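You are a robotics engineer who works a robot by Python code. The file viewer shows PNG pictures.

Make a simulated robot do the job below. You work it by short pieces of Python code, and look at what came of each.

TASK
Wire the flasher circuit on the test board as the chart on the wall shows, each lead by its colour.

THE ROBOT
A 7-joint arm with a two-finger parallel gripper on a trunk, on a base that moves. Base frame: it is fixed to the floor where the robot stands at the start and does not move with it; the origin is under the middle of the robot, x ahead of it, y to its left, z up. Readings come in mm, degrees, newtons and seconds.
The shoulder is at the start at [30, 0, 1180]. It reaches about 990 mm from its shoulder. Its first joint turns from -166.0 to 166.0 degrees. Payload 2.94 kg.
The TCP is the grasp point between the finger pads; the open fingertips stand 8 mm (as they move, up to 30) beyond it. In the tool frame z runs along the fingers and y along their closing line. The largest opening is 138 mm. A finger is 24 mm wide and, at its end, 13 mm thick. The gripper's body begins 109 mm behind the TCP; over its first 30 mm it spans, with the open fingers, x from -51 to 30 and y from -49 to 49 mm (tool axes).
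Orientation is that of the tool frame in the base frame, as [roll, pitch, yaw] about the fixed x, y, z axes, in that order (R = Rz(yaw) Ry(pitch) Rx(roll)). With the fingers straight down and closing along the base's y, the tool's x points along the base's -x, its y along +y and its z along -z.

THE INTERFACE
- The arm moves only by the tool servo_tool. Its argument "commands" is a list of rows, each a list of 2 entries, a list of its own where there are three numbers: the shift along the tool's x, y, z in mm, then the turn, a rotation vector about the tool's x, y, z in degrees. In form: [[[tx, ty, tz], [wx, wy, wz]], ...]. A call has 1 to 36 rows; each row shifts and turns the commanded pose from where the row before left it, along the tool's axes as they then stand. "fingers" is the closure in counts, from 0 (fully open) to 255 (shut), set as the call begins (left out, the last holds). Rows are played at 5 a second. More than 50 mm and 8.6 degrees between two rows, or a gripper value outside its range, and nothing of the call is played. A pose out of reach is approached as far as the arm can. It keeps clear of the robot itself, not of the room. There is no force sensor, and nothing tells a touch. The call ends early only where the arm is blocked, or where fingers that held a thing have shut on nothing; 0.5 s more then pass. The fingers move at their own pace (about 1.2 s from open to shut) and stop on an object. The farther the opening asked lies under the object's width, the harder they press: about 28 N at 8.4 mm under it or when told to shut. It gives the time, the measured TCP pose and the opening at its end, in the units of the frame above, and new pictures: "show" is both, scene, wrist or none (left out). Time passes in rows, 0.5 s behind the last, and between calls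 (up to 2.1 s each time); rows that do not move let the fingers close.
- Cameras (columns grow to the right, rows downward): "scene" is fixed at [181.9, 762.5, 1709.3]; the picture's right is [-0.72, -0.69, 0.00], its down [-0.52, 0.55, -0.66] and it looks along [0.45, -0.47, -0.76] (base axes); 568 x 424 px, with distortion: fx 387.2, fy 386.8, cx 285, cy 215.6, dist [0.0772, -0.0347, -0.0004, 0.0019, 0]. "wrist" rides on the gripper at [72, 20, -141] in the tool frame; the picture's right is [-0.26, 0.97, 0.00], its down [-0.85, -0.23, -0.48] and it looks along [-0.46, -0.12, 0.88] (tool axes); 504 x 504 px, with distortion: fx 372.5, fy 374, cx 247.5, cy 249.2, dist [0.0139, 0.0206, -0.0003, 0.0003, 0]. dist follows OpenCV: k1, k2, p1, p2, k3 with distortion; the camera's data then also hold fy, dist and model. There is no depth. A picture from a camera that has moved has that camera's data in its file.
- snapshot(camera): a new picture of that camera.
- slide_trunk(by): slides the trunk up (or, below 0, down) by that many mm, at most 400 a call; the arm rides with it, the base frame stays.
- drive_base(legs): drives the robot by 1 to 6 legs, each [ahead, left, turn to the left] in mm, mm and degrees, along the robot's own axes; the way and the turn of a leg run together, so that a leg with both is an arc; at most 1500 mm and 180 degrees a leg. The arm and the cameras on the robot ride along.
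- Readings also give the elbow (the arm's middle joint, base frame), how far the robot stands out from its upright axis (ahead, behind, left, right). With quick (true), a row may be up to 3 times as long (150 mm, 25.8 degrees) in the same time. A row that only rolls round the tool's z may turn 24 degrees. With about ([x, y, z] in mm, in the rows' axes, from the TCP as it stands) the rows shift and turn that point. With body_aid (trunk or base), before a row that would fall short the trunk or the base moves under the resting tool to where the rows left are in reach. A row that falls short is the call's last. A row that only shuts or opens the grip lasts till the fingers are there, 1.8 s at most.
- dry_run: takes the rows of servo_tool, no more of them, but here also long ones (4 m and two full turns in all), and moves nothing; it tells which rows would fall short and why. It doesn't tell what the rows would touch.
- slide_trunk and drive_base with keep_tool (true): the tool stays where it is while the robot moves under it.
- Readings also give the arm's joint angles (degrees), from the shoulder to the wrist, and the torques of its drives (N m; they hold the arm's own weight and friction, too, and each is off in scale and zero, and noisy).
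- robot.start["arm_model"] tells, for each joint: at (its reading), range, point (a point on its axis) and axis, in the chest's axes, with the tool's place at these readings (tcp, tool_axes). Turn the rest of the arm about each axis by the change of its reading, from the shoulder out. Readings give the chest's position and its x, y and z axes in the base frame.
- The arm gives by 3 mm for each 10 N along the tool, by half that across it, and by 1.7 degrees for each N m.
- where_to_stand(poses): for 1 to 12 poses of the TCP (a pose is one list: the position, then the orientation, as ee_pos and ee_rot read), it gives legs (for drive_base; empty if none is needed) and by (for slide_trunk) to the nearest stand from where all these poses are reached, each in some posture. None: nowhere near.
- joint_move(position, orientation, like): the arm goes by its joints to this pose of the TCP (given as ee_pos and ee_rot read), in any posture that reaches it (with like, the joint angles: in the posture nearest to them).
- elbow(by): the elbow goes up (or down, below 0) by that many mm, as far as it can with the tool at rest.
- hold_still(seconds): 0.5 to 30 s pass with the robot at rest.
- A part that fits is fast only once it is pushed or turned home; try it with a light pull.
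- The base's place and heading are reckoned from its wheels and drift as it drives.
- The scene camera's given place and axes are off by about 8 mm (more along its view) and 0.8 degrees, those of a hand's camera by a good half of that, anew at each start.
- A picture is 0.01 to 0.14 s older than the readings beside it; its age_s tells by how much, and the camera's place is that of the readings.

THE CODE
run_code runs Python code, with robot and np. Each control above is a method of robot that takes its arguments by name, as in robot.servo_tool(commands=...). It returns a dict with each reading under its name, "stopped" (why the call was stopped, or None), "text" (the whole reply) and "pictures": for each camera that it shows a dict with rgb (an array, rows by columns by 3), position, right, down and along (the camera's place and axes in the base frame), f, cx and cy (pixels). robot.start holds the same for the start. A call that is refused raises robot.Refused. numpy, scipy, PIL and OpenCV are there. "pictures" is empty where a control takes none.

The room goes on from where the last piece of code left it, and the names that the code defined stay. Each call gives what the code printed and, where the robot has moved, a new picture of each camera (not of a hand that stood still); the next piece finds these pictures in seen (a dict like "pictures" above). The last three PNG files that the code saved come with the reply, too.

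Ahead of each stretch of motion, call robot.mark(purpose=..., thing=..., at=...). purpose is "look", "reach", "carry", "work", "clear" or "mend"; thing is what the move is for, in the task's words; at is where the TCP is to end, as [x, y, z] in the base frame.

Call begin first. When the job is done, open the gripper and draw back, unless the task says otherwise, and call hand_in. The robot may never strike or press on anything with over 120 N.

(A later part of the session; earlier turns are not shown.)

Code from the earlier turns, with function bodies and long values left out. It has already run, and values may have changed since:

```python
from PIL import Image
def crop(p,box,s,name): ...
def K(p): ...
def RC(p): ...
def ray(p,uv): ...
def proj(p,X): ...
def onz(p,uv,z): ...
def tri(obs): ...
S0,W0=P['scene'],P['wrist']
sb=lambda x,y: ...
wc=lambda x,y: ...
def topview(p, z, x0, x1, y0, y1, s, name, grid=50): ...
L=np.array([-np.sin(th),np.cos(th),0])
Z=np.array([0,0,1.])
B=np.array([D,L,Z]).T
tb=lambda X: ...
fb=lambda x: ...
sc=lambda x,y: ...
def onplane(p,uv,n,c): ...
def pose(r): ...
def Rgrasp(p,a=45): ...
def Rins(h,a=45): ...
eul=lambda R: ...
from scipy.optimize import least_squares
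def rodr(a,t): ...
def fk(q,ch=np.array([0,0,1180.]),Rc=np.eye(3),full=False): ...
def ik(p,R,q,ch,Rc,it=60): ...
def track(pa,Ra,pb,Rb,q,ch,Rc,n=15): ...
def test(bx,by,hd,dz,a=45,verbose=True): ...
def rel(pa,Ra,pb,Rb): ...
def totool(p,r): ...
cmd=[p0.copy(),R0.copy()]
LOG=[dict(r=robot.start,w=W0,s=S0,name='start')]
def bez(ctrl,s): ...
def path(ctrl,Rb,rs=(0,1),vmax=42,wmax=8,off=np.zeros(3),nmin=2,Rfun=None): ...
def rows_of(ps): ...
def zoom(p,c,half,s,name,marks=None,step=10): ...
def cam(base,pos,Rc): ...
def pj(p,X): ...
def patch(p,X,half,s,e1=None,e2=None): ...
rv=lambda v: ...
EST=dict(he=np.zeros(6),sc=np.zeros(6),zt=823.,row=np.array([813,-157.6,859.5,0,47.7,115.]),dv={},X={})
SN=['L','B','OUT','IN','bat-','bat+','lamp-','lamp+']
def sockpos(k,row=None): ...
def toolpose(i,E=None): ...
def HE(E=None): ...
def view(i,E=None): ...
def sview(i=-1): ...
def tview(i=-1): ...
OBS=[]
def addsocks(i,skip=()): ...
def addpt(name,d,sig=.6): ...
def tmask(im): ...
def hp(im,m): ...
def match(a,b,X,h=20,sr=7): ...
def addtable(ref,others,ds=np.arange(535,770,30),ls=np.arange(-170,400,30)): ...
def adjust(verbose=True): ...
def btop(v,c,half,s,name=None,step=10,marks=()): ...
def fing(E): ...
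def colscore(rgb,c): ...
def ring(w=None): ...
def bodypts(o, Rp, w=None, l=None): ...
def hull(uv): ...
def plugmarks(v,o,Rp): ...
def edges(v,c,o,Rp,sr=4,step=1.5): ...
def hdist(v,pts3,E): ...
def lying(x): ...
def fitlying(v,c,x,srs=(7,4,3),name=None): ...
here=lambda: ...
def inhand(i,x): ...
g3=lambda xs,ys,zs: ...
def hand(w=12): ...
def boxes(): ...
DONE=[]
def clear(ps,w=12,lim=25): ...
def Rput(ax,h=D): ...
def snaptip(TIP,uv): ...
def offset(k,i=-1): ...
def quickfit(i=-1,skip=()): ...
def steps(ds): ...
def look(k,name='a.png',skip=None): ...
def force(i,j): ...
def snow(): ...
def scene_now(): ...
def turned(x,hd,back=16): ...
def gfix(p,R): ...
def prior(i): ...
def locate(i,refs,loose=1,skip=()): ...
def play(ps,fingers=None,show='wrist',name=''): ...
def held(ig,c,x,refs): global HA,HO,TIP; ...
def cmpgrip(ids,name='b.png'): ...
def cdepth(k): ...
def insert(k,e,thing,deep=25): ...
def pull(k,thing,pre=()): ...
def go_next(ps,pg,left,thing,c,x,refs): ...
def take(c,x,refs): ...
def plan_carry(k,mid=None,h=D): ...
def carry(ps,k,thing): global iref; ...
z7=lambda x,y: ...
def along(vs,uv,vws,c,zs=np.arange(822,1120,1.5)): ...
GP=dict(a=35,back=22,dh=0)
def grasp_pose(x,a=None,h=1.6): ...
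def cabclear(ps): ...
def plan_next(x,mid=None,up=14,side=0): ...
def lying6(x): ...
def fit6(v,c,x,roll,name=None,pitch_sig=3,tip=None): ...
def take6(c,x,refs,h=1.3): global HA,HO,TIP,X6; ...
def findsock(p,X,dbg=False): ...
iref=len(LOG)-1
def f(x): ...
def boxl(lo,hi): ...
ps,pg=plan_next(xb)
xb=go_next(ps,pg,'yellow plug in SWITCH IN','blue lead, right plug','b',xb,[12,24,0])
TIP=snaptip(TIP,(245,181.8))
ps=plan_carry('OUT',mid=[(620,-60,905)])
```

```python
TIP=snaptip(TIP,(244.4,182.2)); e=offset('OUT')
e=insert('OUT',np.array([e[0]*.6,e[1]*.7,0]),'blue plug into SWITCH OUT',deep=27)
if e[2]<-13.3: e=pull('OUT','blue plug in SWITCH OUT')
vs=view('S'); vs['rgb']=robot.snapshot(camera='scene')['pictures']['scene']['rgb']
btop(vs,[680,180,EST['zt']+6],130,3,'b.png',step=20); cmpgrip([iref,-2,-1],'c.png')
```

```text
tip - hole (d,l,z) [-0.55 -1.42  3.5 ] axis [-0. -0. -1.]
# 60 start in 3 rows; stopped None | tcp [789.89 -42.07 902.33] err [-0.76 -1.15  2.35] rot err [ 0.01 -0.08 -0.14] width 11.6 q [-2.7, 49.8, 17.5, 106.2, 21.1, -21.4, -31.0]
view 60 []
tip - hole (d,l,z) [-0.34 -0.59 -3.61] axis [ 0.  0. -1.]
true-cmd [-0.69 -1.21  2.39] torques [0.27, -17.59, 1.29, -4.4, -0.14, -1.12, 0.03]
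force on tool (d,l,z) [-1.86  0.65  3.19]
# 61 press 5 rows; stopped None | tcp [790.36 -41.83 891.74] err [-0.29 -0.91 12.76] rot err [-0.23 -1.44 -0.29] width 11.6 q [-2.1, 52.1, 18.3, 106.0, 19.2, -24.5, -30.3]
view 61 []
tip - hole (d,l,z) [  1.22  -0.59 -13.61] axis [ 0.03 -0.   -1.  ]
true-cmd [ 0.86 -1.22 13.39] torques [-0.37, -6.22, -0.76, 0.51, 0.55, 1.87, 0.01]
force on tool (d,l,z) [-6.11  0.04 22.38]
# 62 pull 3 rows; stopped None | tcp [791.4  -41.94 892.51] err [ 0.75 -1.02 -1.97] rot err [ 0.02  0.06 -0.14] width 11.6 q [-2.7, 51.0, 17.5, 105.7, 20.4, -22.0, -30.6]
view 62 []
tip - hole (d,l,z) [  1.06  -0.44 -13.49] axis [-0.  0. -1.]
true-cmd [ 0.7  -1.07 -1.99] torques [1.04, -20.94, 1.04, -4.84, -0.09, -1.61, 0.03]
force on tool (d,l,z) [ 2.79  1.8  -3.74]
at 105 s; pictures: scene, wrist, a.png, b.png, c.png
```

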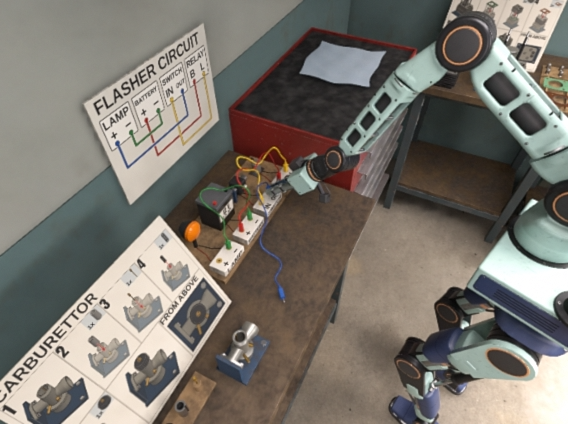

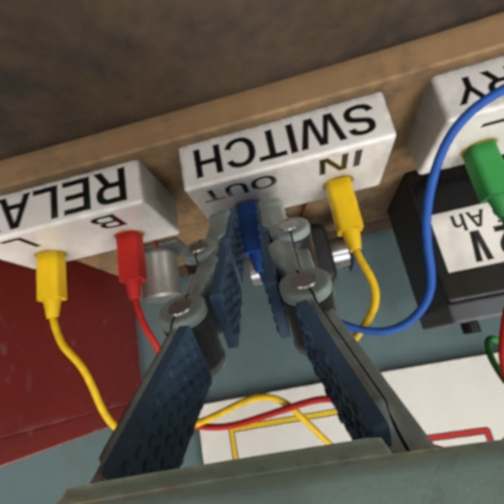

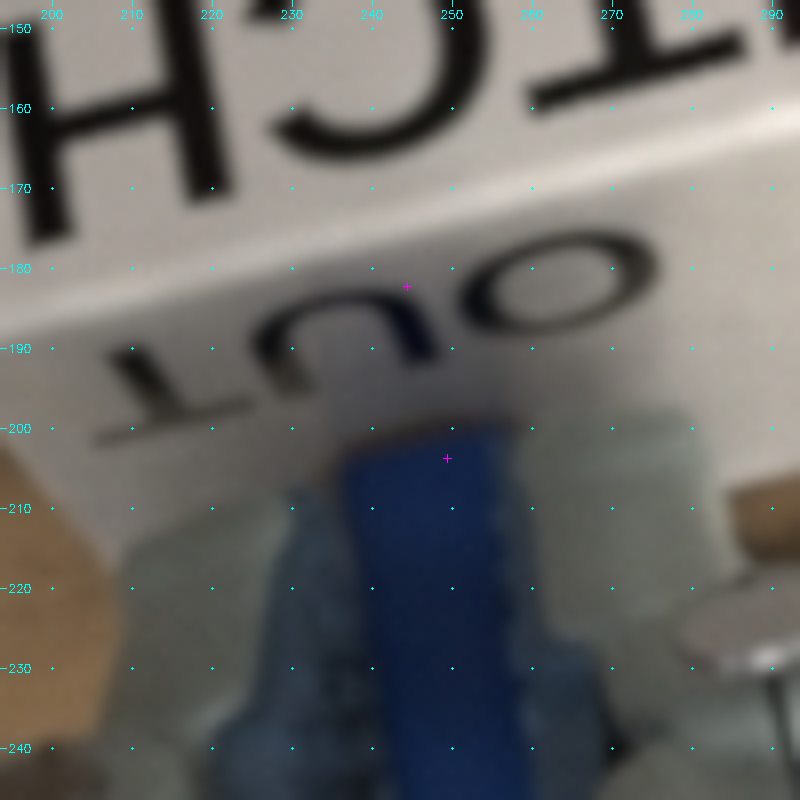

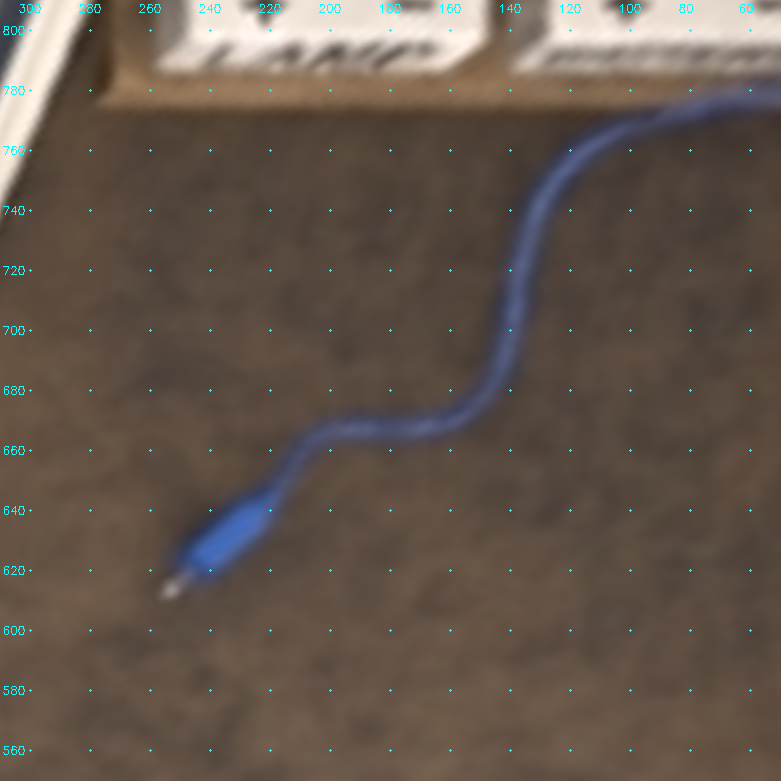

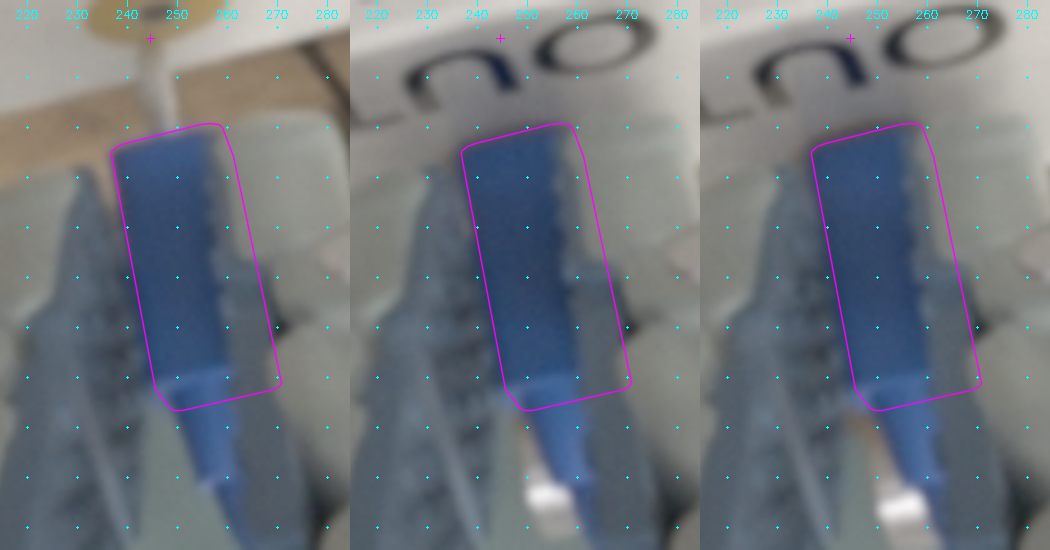

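```python
DONE.append('OUT'); GP.update(a=40,back=20.8,dh=0)
xb=np.array([621,246,130.])
ps,pg=plan_next(xb,mid=[(620,110,930)],side=10)
xb=go_next(ps,pg,'blue plug in SWITCH OUT','blue lead, left plug','b',xb,[31,2,48])
for r0 in(30,0,-20): x6=fit6(view(-1),'b',xb,r0,'a.png')
```

```text
near: {('tips', 'blocks'): (11.2, 0.5), ('tips', 'plug IN'): (11.5, 1.0), ('tips', 'plug OUT'): (8.5, 1.0), ('tips', 'bench'): (1.6, 17.0)} of 17
green {}
every row is in reach
# 63 open 1 rows; stopped None | tcp [791.54 -42.94 893.22] err [ 0.89 -2.02  0.75] rot err [ 0.1   0.08 -0.6 ] width 32.7 q [-2.9, 51.0, 17.2, 105.7, 20.9, -22.1, -30.5]
# 64 to blue lead, left plug 16 rows; stopped None | tcp [642.76 220.92 859.26] err [ 1.9  -1.42 -0.49] rot err [-0.12 -0.02 -0.21] width 32.7 q [-38.5, 72.7, -20.9, 59.0, 54.7, 82.2, 37.1]
view 64 []
n 87 dv [ 0.5   1.77 -0.34] [-0.15 -0.04  0.03] rms 0.88
b [621.1  246.31 132.72   0.26] n 79 mad 0.01
to go [-1.59  0.74 -6.14] true-cmd [ 2.4   0.35 -0.83]
b [620.82 246.32 133.03   1.05  18.95  -0.19] n 82 mad 0.09 h 7.13
b [621.1  246.31 132.73   0.26  -0.2   -0.03] n 79 mad 0.01 h 6.03
b [621.09 246.31 132.72   0.26  -0.05  -0.02] n 79 mad 0.01 h 6.01
at 110 s; pictures: scene, wrist, a.png
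```

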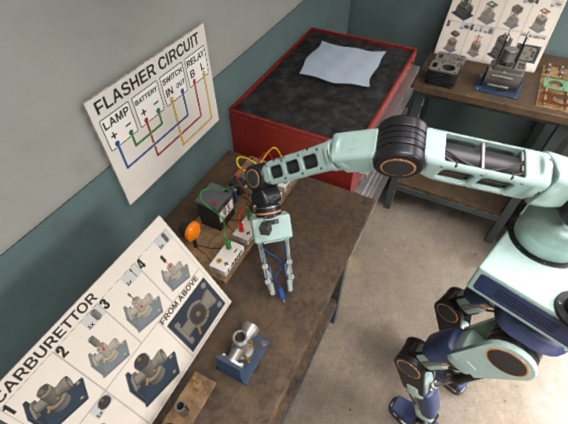

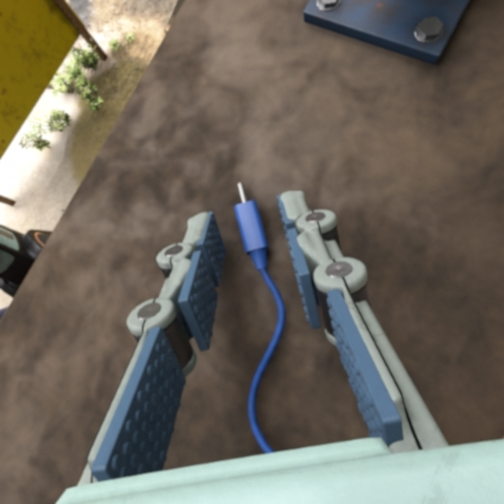

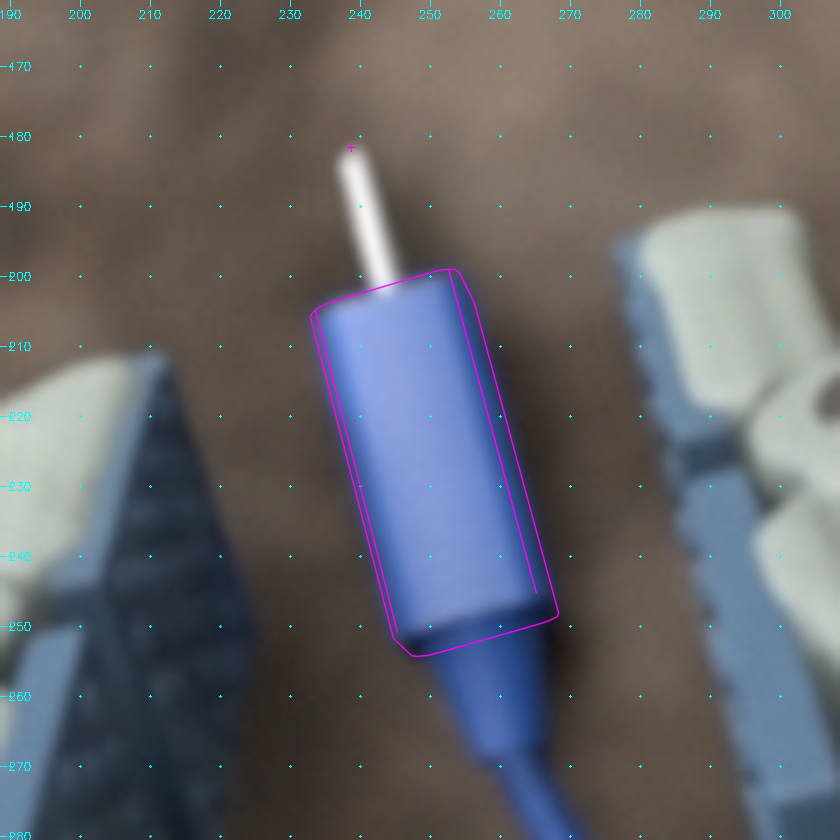

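```python
take('b',xb,[31,2])
ps=plan_carry('lamp+'); cabclear(ps)
```

```text
# 65 down 3 rows; stopped None | tcp [642.83 222.28 853.82] err [ 2.5  -0.86  0.58] rot err [-0.22 -0.17 -0.27] width 32.7 q [-38.4, 74.4, -20.8, 56.0, 53.5, 83.6, 36.6]
# 66 shut 1 rows; stopped None | tcp [642.81 222.17 853.8 ] err [ 2.49 -0.96  0.55] rot err [-0.22 -0.18 -0.27] width 11.6 q [-38.4, 74.4, -20.8, 56.0, 53.5, 83.6, 36.6]
view 65 []
n 126 dv [-0.22  1.78 -0.26] [-0.15  0.03 -0.01] rms 0.62
b [621.02 246.3  132.82   0.3 ] n 81 mad 0.05
face in tool [ 6.55 -0.85 40.65] axis [ 0.77 -0.01  0.64]
corner over bench 2.352023514333837 tip [17.33  0.   49.59] [[241.62 179.01]] true-cmd [2.29 0.92 0.31]
near: {('tips', 'bench'): (10.2, 0.5), ('tips', 'plug lamp-'): (22.0, 15.0), ('tips', 'blocks'): (20.1, 17.0), ('fing', 'plug lamp-'): (32.6, 17.0)} of 17
every row is in reach
green {}
at 112 s; pictures: scene, wrist, a.png
```

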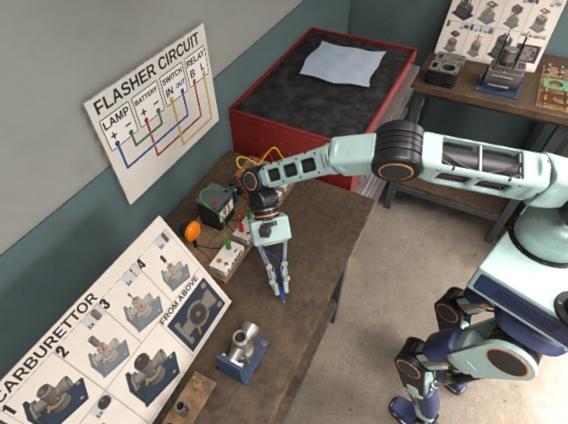

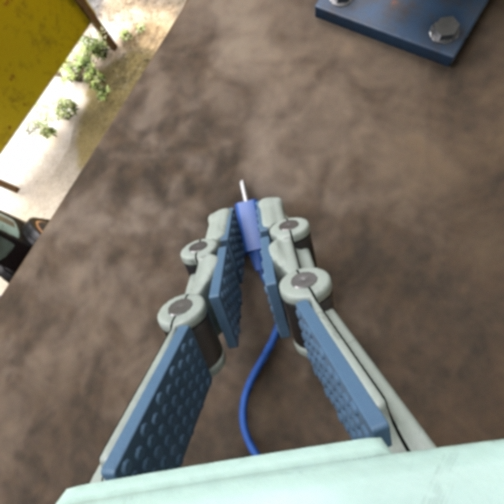

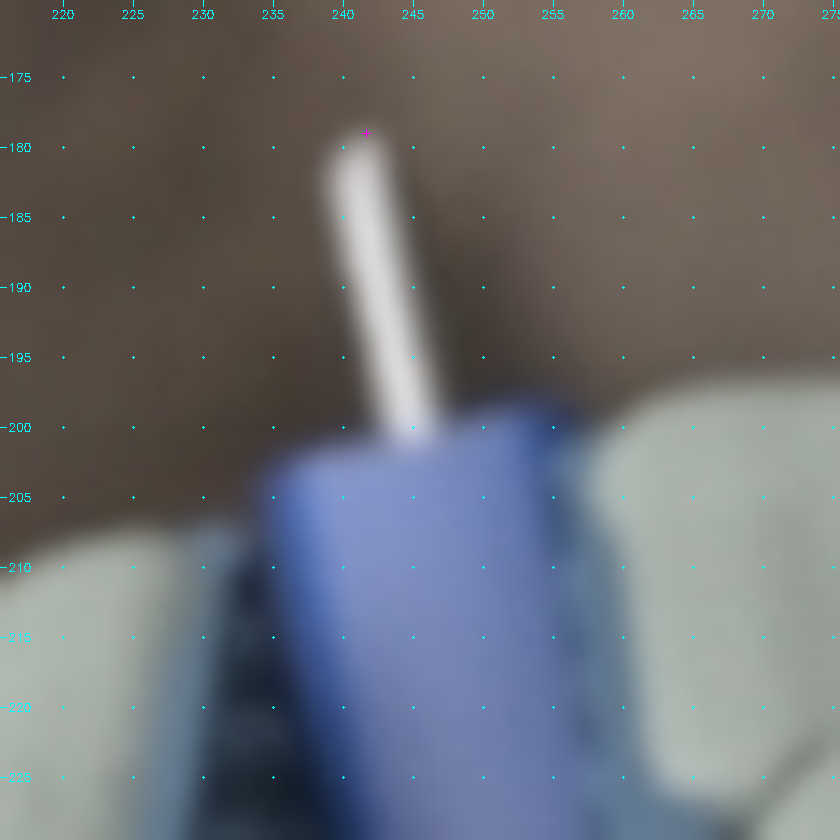

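```python
e=carry(ps,'lamp+','blue plug to LAMP +')
```

```text
# 67 blue plug to LAMP + 17 rows; stopped None | tcp [790.65 239.38 907.47] err [ 2.37  0.01 -0.95] rot err [ 0.09 -0.17 -0.36] width 11.6 q [-73.4, 62.3, -35.8, 91.8, 35.5, -7.8, 12.5]
view 67 ['lamp+']
dv [0.15 0.64 0.15] [ 0.01 -0.    0.01] res px [0.04 0.  ]
tip - hole (d,l,z) [2.66 0.56 2.78] axis [ 0.  0. -1.]
true-cmd [ 2.66  0.56 -0.72] torques [-0.56, -20.01, -6.83, -4.67, 0.09, -1.5, 0.03]
at 115 s; pictures: scene, wrist, a.png, b.png
```

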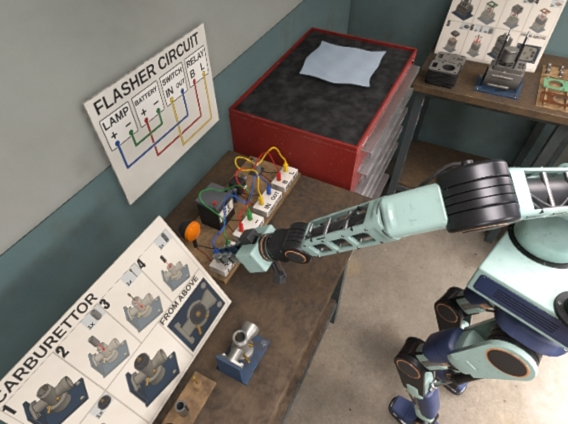

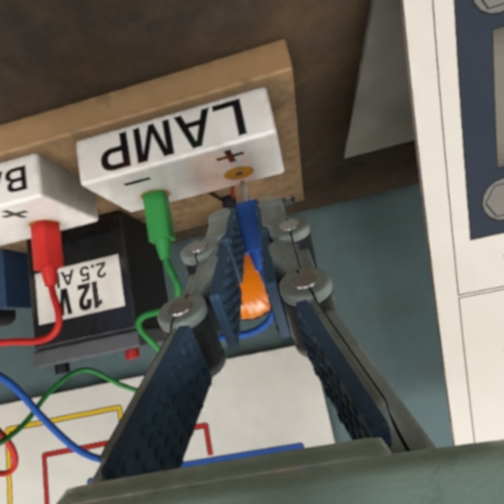

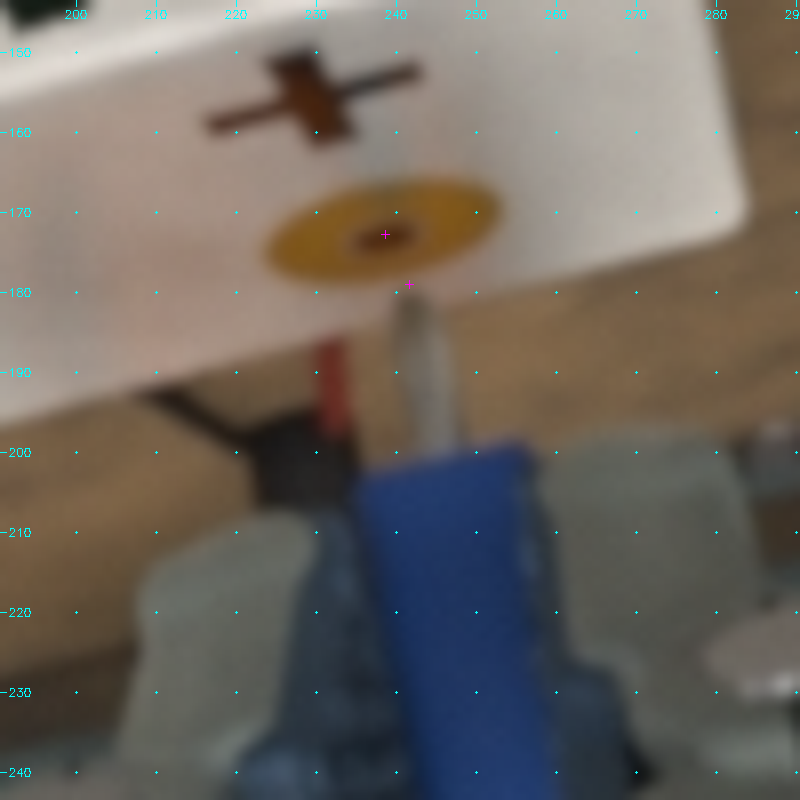

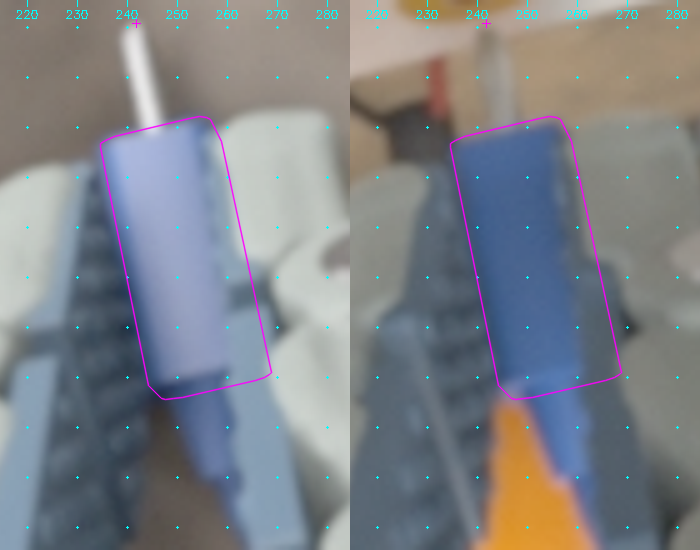

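```python
def standing(k,roll,dz=0): return sockpos(k)+Z*dz,B@rv([0,0,roll])@np.array([[0,0,-1.],[0,1,0],[1,0,0]]).T
def fitwithplugs(i,kc):
    i=i%len(LOG); ob=[o for o in OBS if o[0]==i and o[1] in SN]; X=np.array([sockpos(o[1]) for o in ob]); U=np.array([o[2] for o in ob])
    x=np.r_[EST['dv'].get(i,np.zeros(6)),[v[2] for v in kc],np.full(len(kc),.3)]
    for sr in(5,3):
        Es=[edges(view(i),c,*standing(k,x[6+j]),sr=sr) for j,(k,c,_) in enumerate(kc)]
        def f(x):
            EST['dv'][i]=x[:6]; v=view(i); n=len(kc)
            return np.concatenate([((pj(v,X)-U)/.2).ravel() if ob else [],x[:6]/[1,1,1,.1,.1,.1],(x[6+n:]-.3)/.2]+[(hdist(v,bodypts(*standing(k,x[6+j])),Es[j])+x[6+n+j])/1. for j,(k,c,_) in enumerate(kc)])
        s=least_squares(f,x,loss='cauchy',f_scale=.7); x=s.x; f(x)
    print('dv',tb(x[:3]),x[3:],[len(E) for E in Es],np.median(abs(s.fun)))
TIP=snaptip(TIP,(241.9,179.6))
fitwithplugs(-1,[('bat+','r',15),('lamp-','g',0)]); e=offset('lamp+')
fitwithplugs(-1,[('bat+','r',-15),('lamp-','g',0)]); e=offset('lamp+')
```

```text
dv [ 0.66  1.07 -0.01] [-0.3  -0.01 -0.39 24.52 -5.1   0.07  0.29] [87, 81] 0.2486659966172054
tip - hole (d,l,z) [3.23 0.64 2.9 ] axis [ 0. -0. -1.]
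dv [ 0.95  1.23 -0.12] [-0.45 -0.   -0.6  -2.07 -5.5   0.28  0.3 ] [88, 81] 0.20318451067310295
tip - hole (d,l,z) [3.49 0.58 2.77] axis [ 0.   -0.01 -1.  ]
at 115 s; pictures: none, as the robot has not moved
```

```python
k='lamp+'; robot.mark(purpose='work',thing='press blue plug into LAMP +',at=[float(x) for x in sockpos(k)-Z*14.5-cmd[1]@TIP])
h=6-cdepth(k)
play(steps([(-2.7,-.6,0),(-2.7,-.6,-1.5),(-2.7,-.6,-h*.55),(-2.7,-.6,-h)]),name='start in'); e=look(k,skip=[k]); force(-1,iref)
if e[2]<-3.2:
    h=27-cdepth(k); play(steps([(0,0,-h*f) for f in(.2,.42,.64,.84,1)]),name='press'); e=look(k,skip=[k]); force(-1,iref)
    if e[2]<-13.2: e=pull(k,'blue plug in LAMP +')
cmpgrip([iref,-2,-1])
```

```text
# 68 start in 4 rows; stopped None | tcp [788.51 238.95 900.97] err [2.94 0.18 2.36] rot err [ 0.15 -0.28 -0.33] width 11.6 q [-73.2, 62.9, -35.1, 92.0, 35.5, -8.9, 12.7]
view 68 []
tip - hole (d,l,z) [ 0.59 -0.39 -3.5 ] axis [ 0.  0. -1.]
true-cmd [3.16 0.14 2.5 ] torques [-1.01, -17.49, -6.04, -4.07, 0.16, -1.02, 0.01]
force on tool (d,l,z) [-1.57 -0.44  3.74]
# 69 press 5 rows; stopped None | tcp [787.5  238.72 890.12] err [ 1.93 -0.05 12.51] rot err [ 0.33 -1.62 -0.4 ] width 11.6 q [-73.0, 64.9, -34.5, 91.5, 36.0, -11.4, 13.4]
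view 69 []
tip - hole (d,l,z) [  0.62  -0.53 -13.7 ] axis [ 0.03  0.01 -1.  ]
true-cmd [ 3.18  0.   13.3 ] torques [0.21, -8.9, -0.87, -1.09, -0.04, 1.87, 0.03]
force on tool (d,l,z) [-7.21 -1.7  20.88]
# 70 pull 3 rows; stopped None | tcp [788.68 238.61 890.81] err [ 3.1  -0.16 -2.29] rot err [ 0.12 -0.16 -0.35] width 11.6 q [-72.8, 63.8, -34.6, 91.7, 35.6, -9.5, 12.9]
view 70 []
tip - hole (d,l,z) [  0.66  -0.77 -13.72] axis [ 0.  0. -1.]
true-cmd [ 3.23 -0.23 -2.22] torques [-1.17, -21.28, -6.72, -4.51, 0.06, -1.45, -0.05]
force on tool (d,l,z) [ 3.42  0.29 -3.01]
at 119 s; pictures: scene, wrist, a.png, b.png
```

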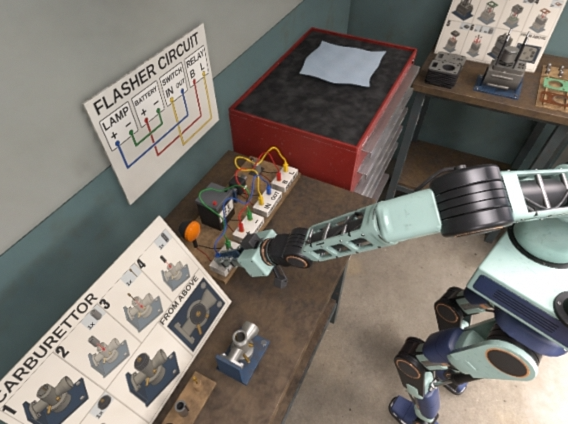

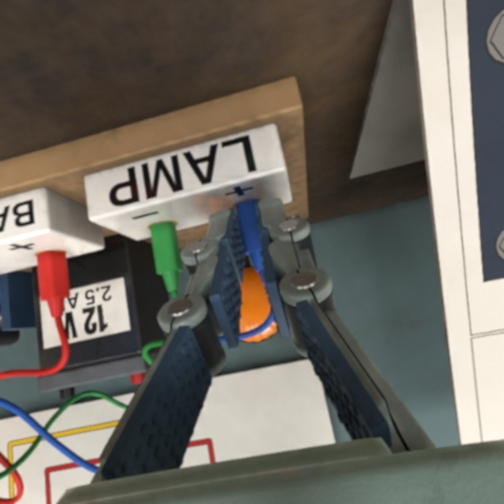

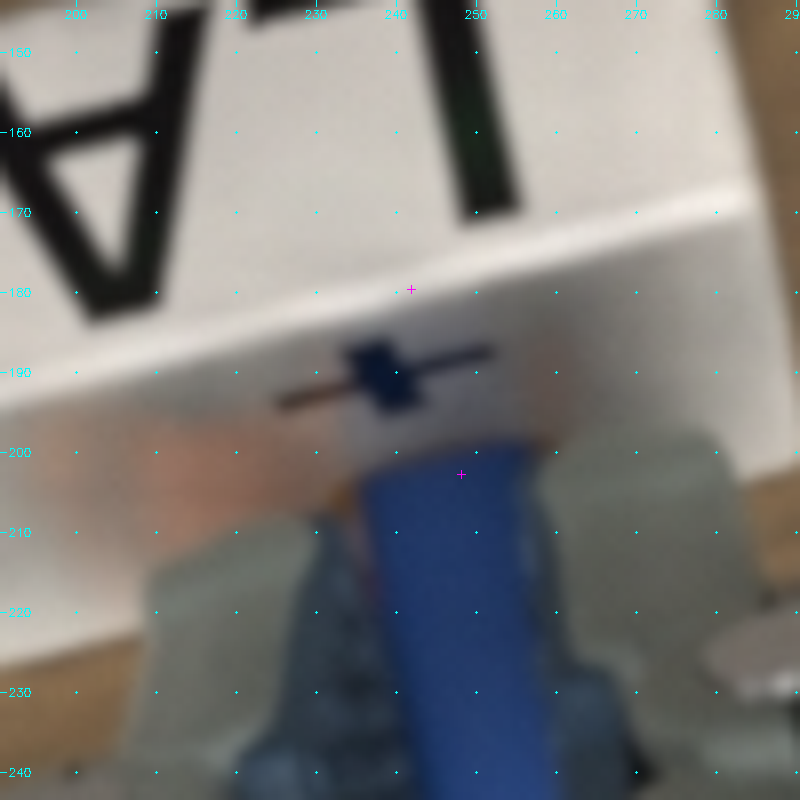

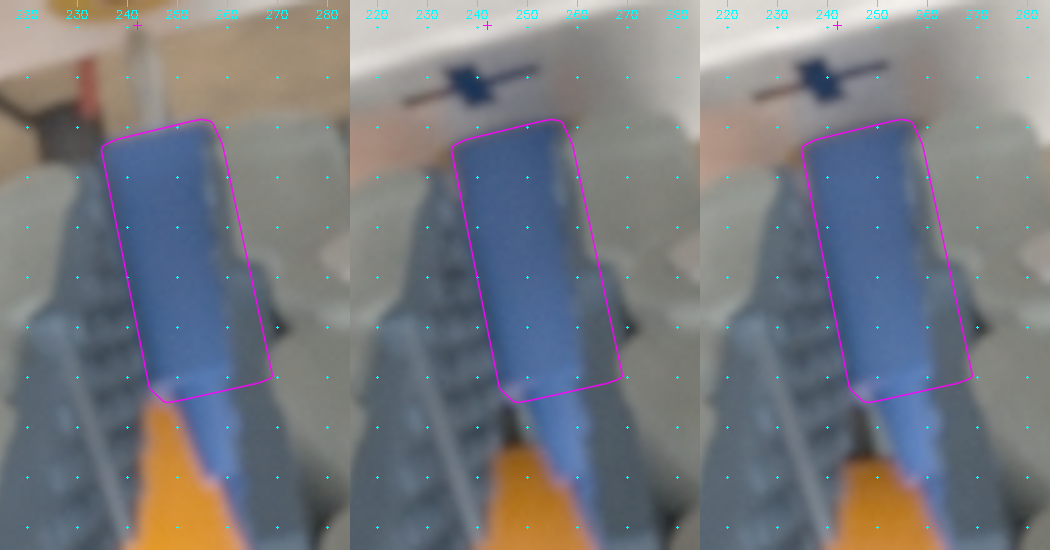

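```python
DONE.append('lamp+')
end=fb([610,90,1010])
robot.mark(purpose='clear',thing='blue plug in LAMP +',at=[float(x) for x in end])
zb=tb(-cmd[1][:,2])
play(steps([(0,0,-2)]),fingers=195,show=None,name='open')
play(steps([zb*15,zb*45,zb*75]),show=None,name='back')
ps=path([cmd[0]-cmd[1][:,2]*70,end],cmd[1],vmax=38); clear(ps,138,40); t=robot.dry_run(commands=rows_of(ps))['text']; print(t)
if t.startswith('every'): play(ps,fingers=0,show='both',name='clear')
v=view(-1); a=np.ascontiguousarray(v['rgb'][::-1,::-1]); Image.fromarray(a).resize((1260,1260),Image.BICUBIC).crop((0,300,1260,1260)).save('a.png')
zoom(sview(),(245,215),75,7,'b.png',step=50)
```

```text
# 71 open 1 rows; stopped None | tcp [786.04 238.86 890.74] err [ 0.46  0.09 -0.37] rot err [ 0.12 -0.02 -0.29] width 33.1 q [-72.8, 63.8, -34.4, 91.8, 35.5, -9.5, 12.9]
# 72 back 3 rows; stopped None | tcp [729.87 236.88 936.84] err [ 2.03 -1.89 -2.14] rot err [ 0.11 -0.08 -0.25] width 33.1 q [-80.4, 54.2, -37.1, 104.9, 36.0, -11.6, 12.2]
near: {('tips', 'chart1'): (19.7, 0.5), ('tips', 'chart2'): (30.2, 0.5), ('fing', 'carb'): (36.4, 0.5)} of 7
every row is in reach
# 73 clear 7 rows; stopped None | tcp [ 609.74   87.85 1010.67] err [-0.26 -2.15  0.67] rot err [-0.01  0.01 -0.21] width 137.7 q [-76.2, 25.2, -37.4, 140.7, 18.6, -27.4, 10.9]
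at 122 s; pictures: scene, wrist, a.png, b.png
```

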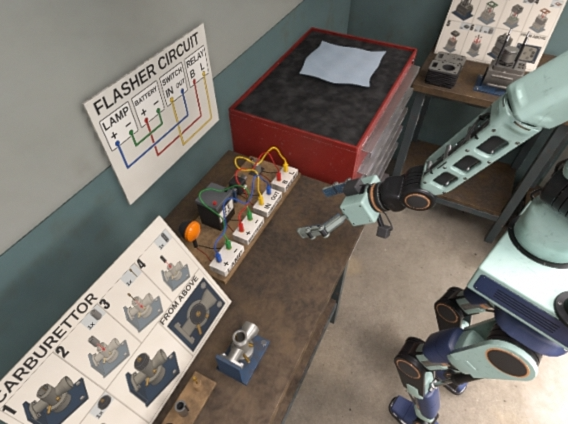

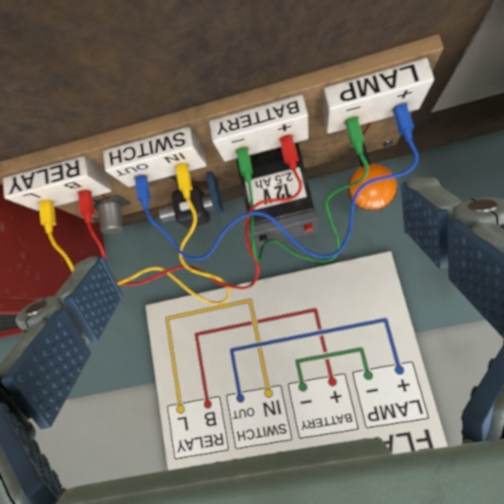

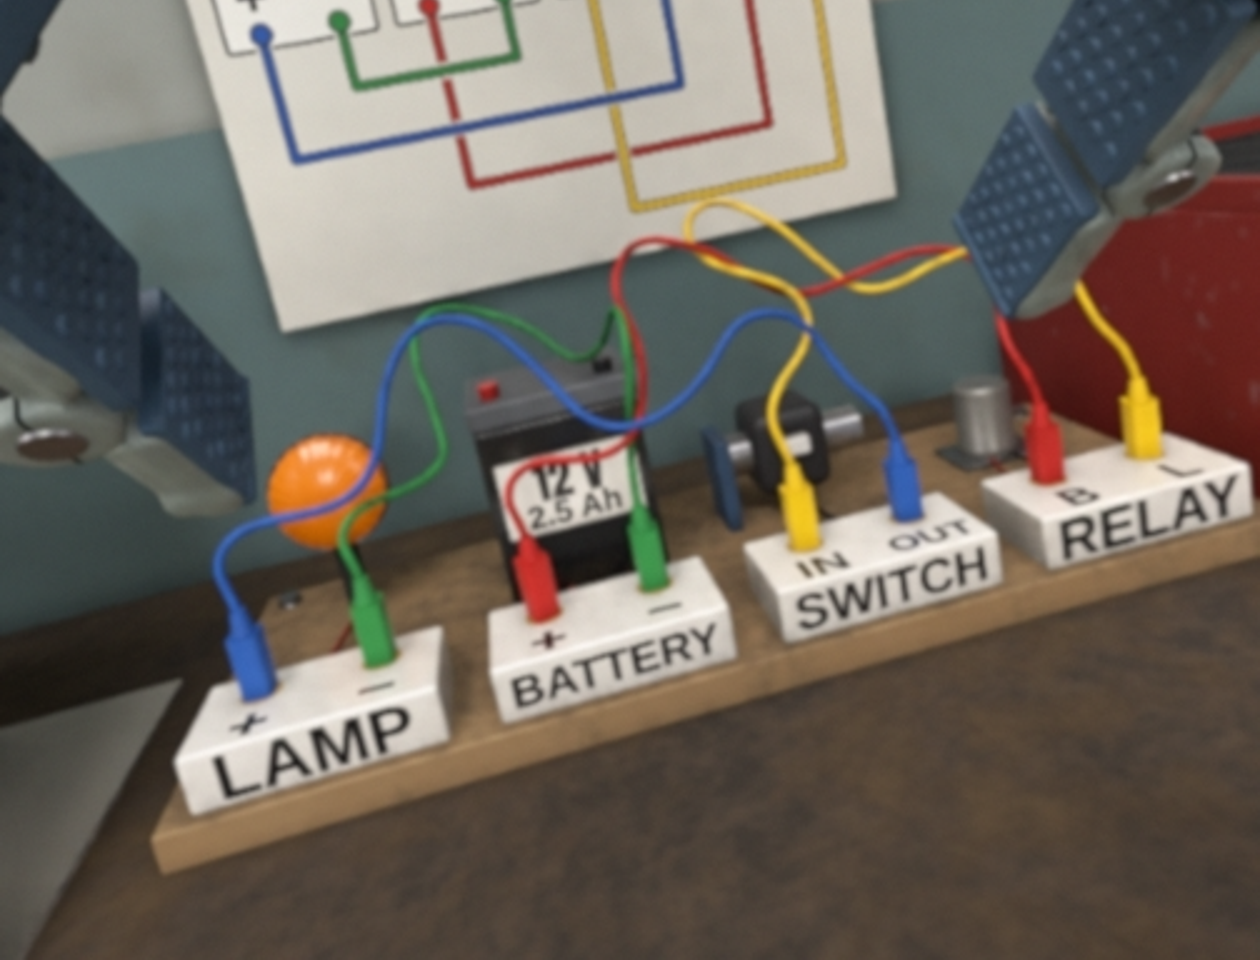

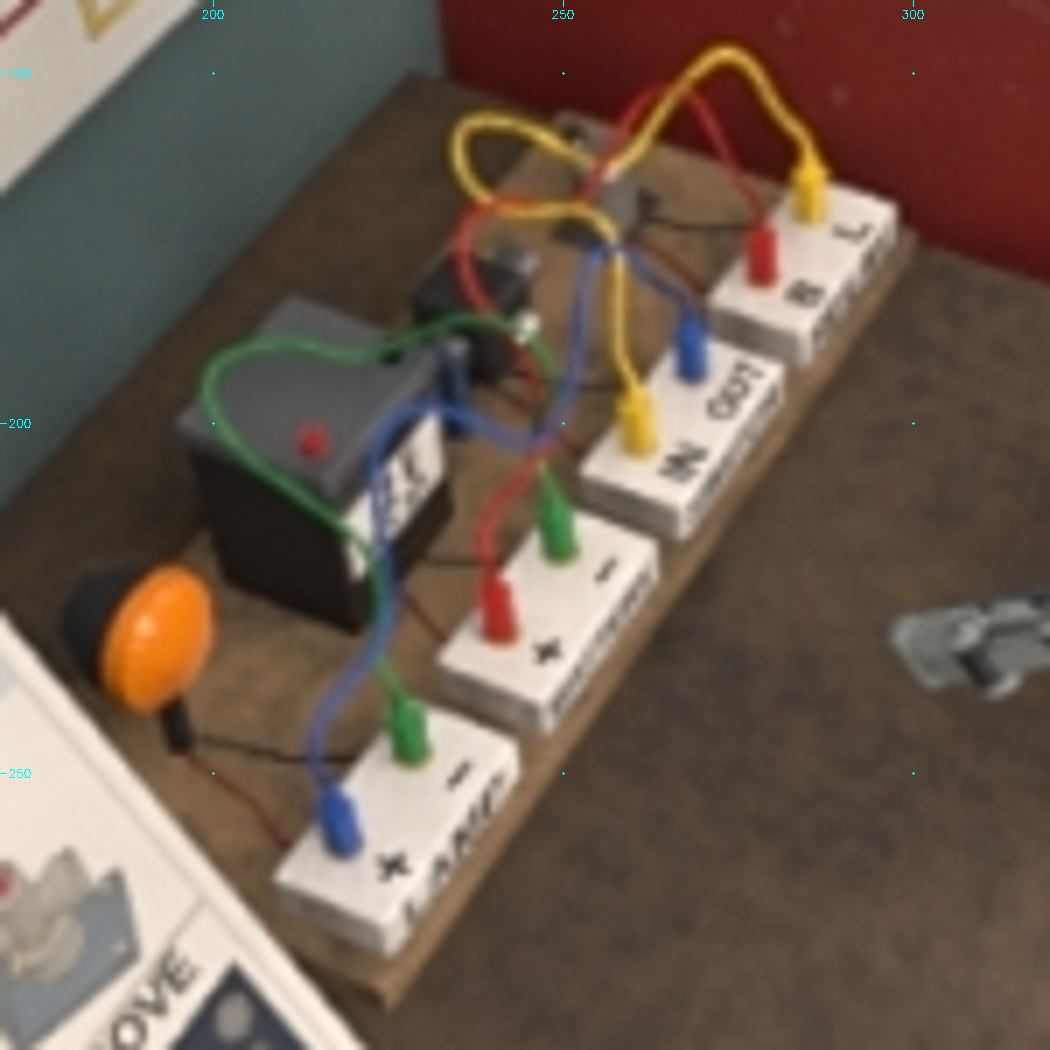

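```python
v=view(-1)
Image.fromarray(np.hstack([patch(v,sockpos(k)+Z*14,26,6,e1=-Z,e2=-L)[0][:,70:-70] for k in SN[::-1]])).save('a.png')
a=S0['rgb'].astype('f'); b=LOG[-1]['s']['rgb'].astype('f'); b*=np.median(a/(b+1e-3))
Image.fromarray(np.clip(abs(a-b)*3,0,255).astype('u1')).resize((1136,848)).save('b.png')
```

```text
at 122 s; pictures: a.png, b.png
```

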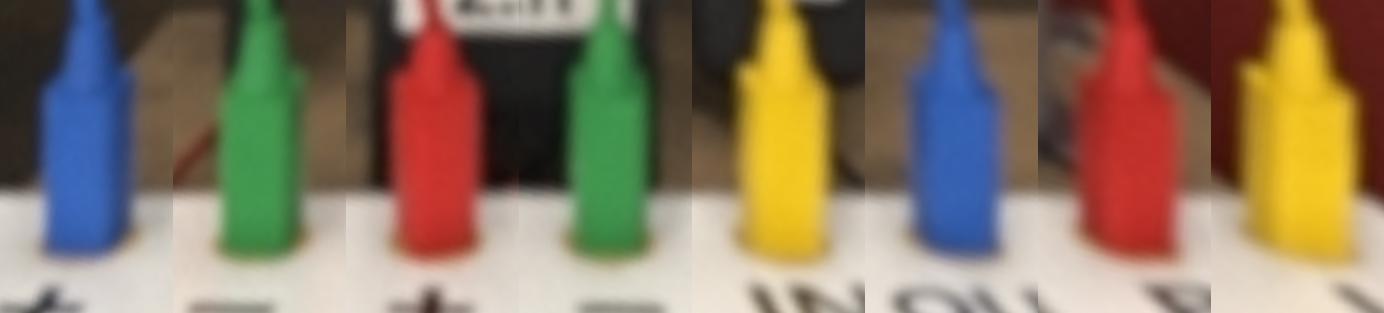

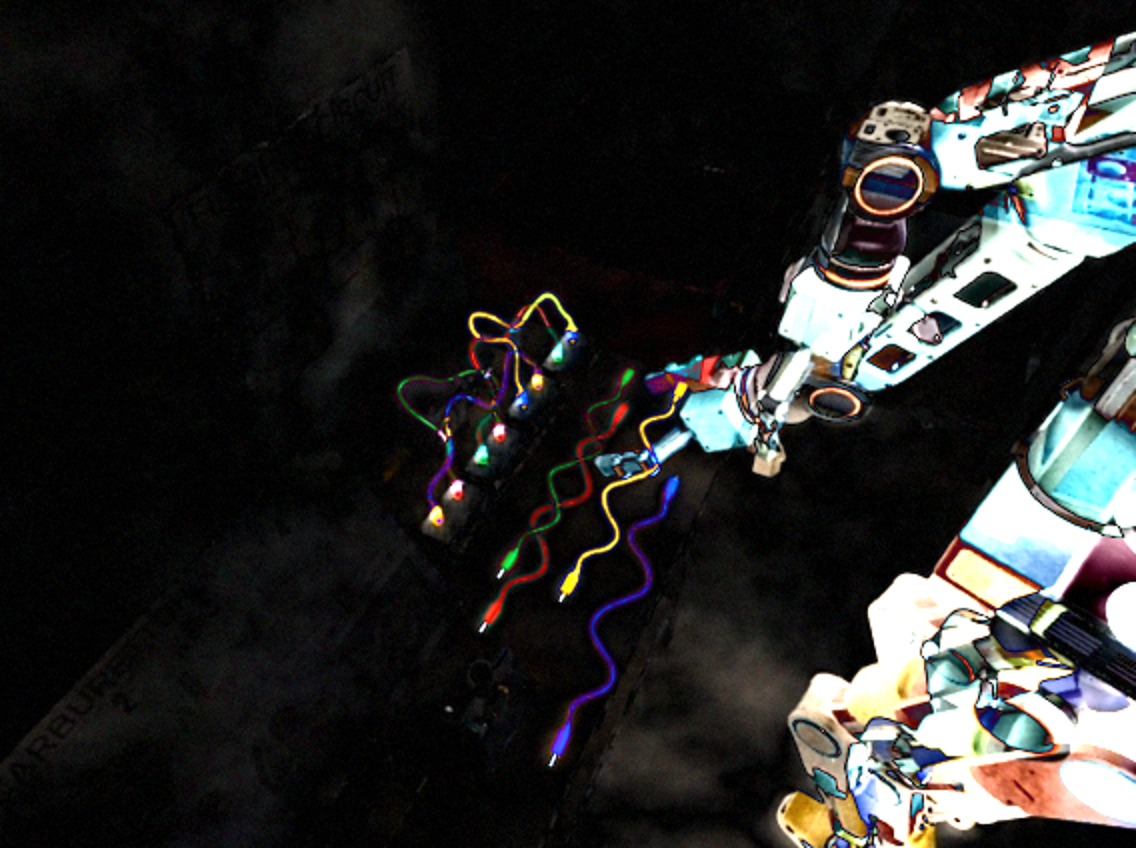

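Request:
hand_in()

```text
Handed in.
```

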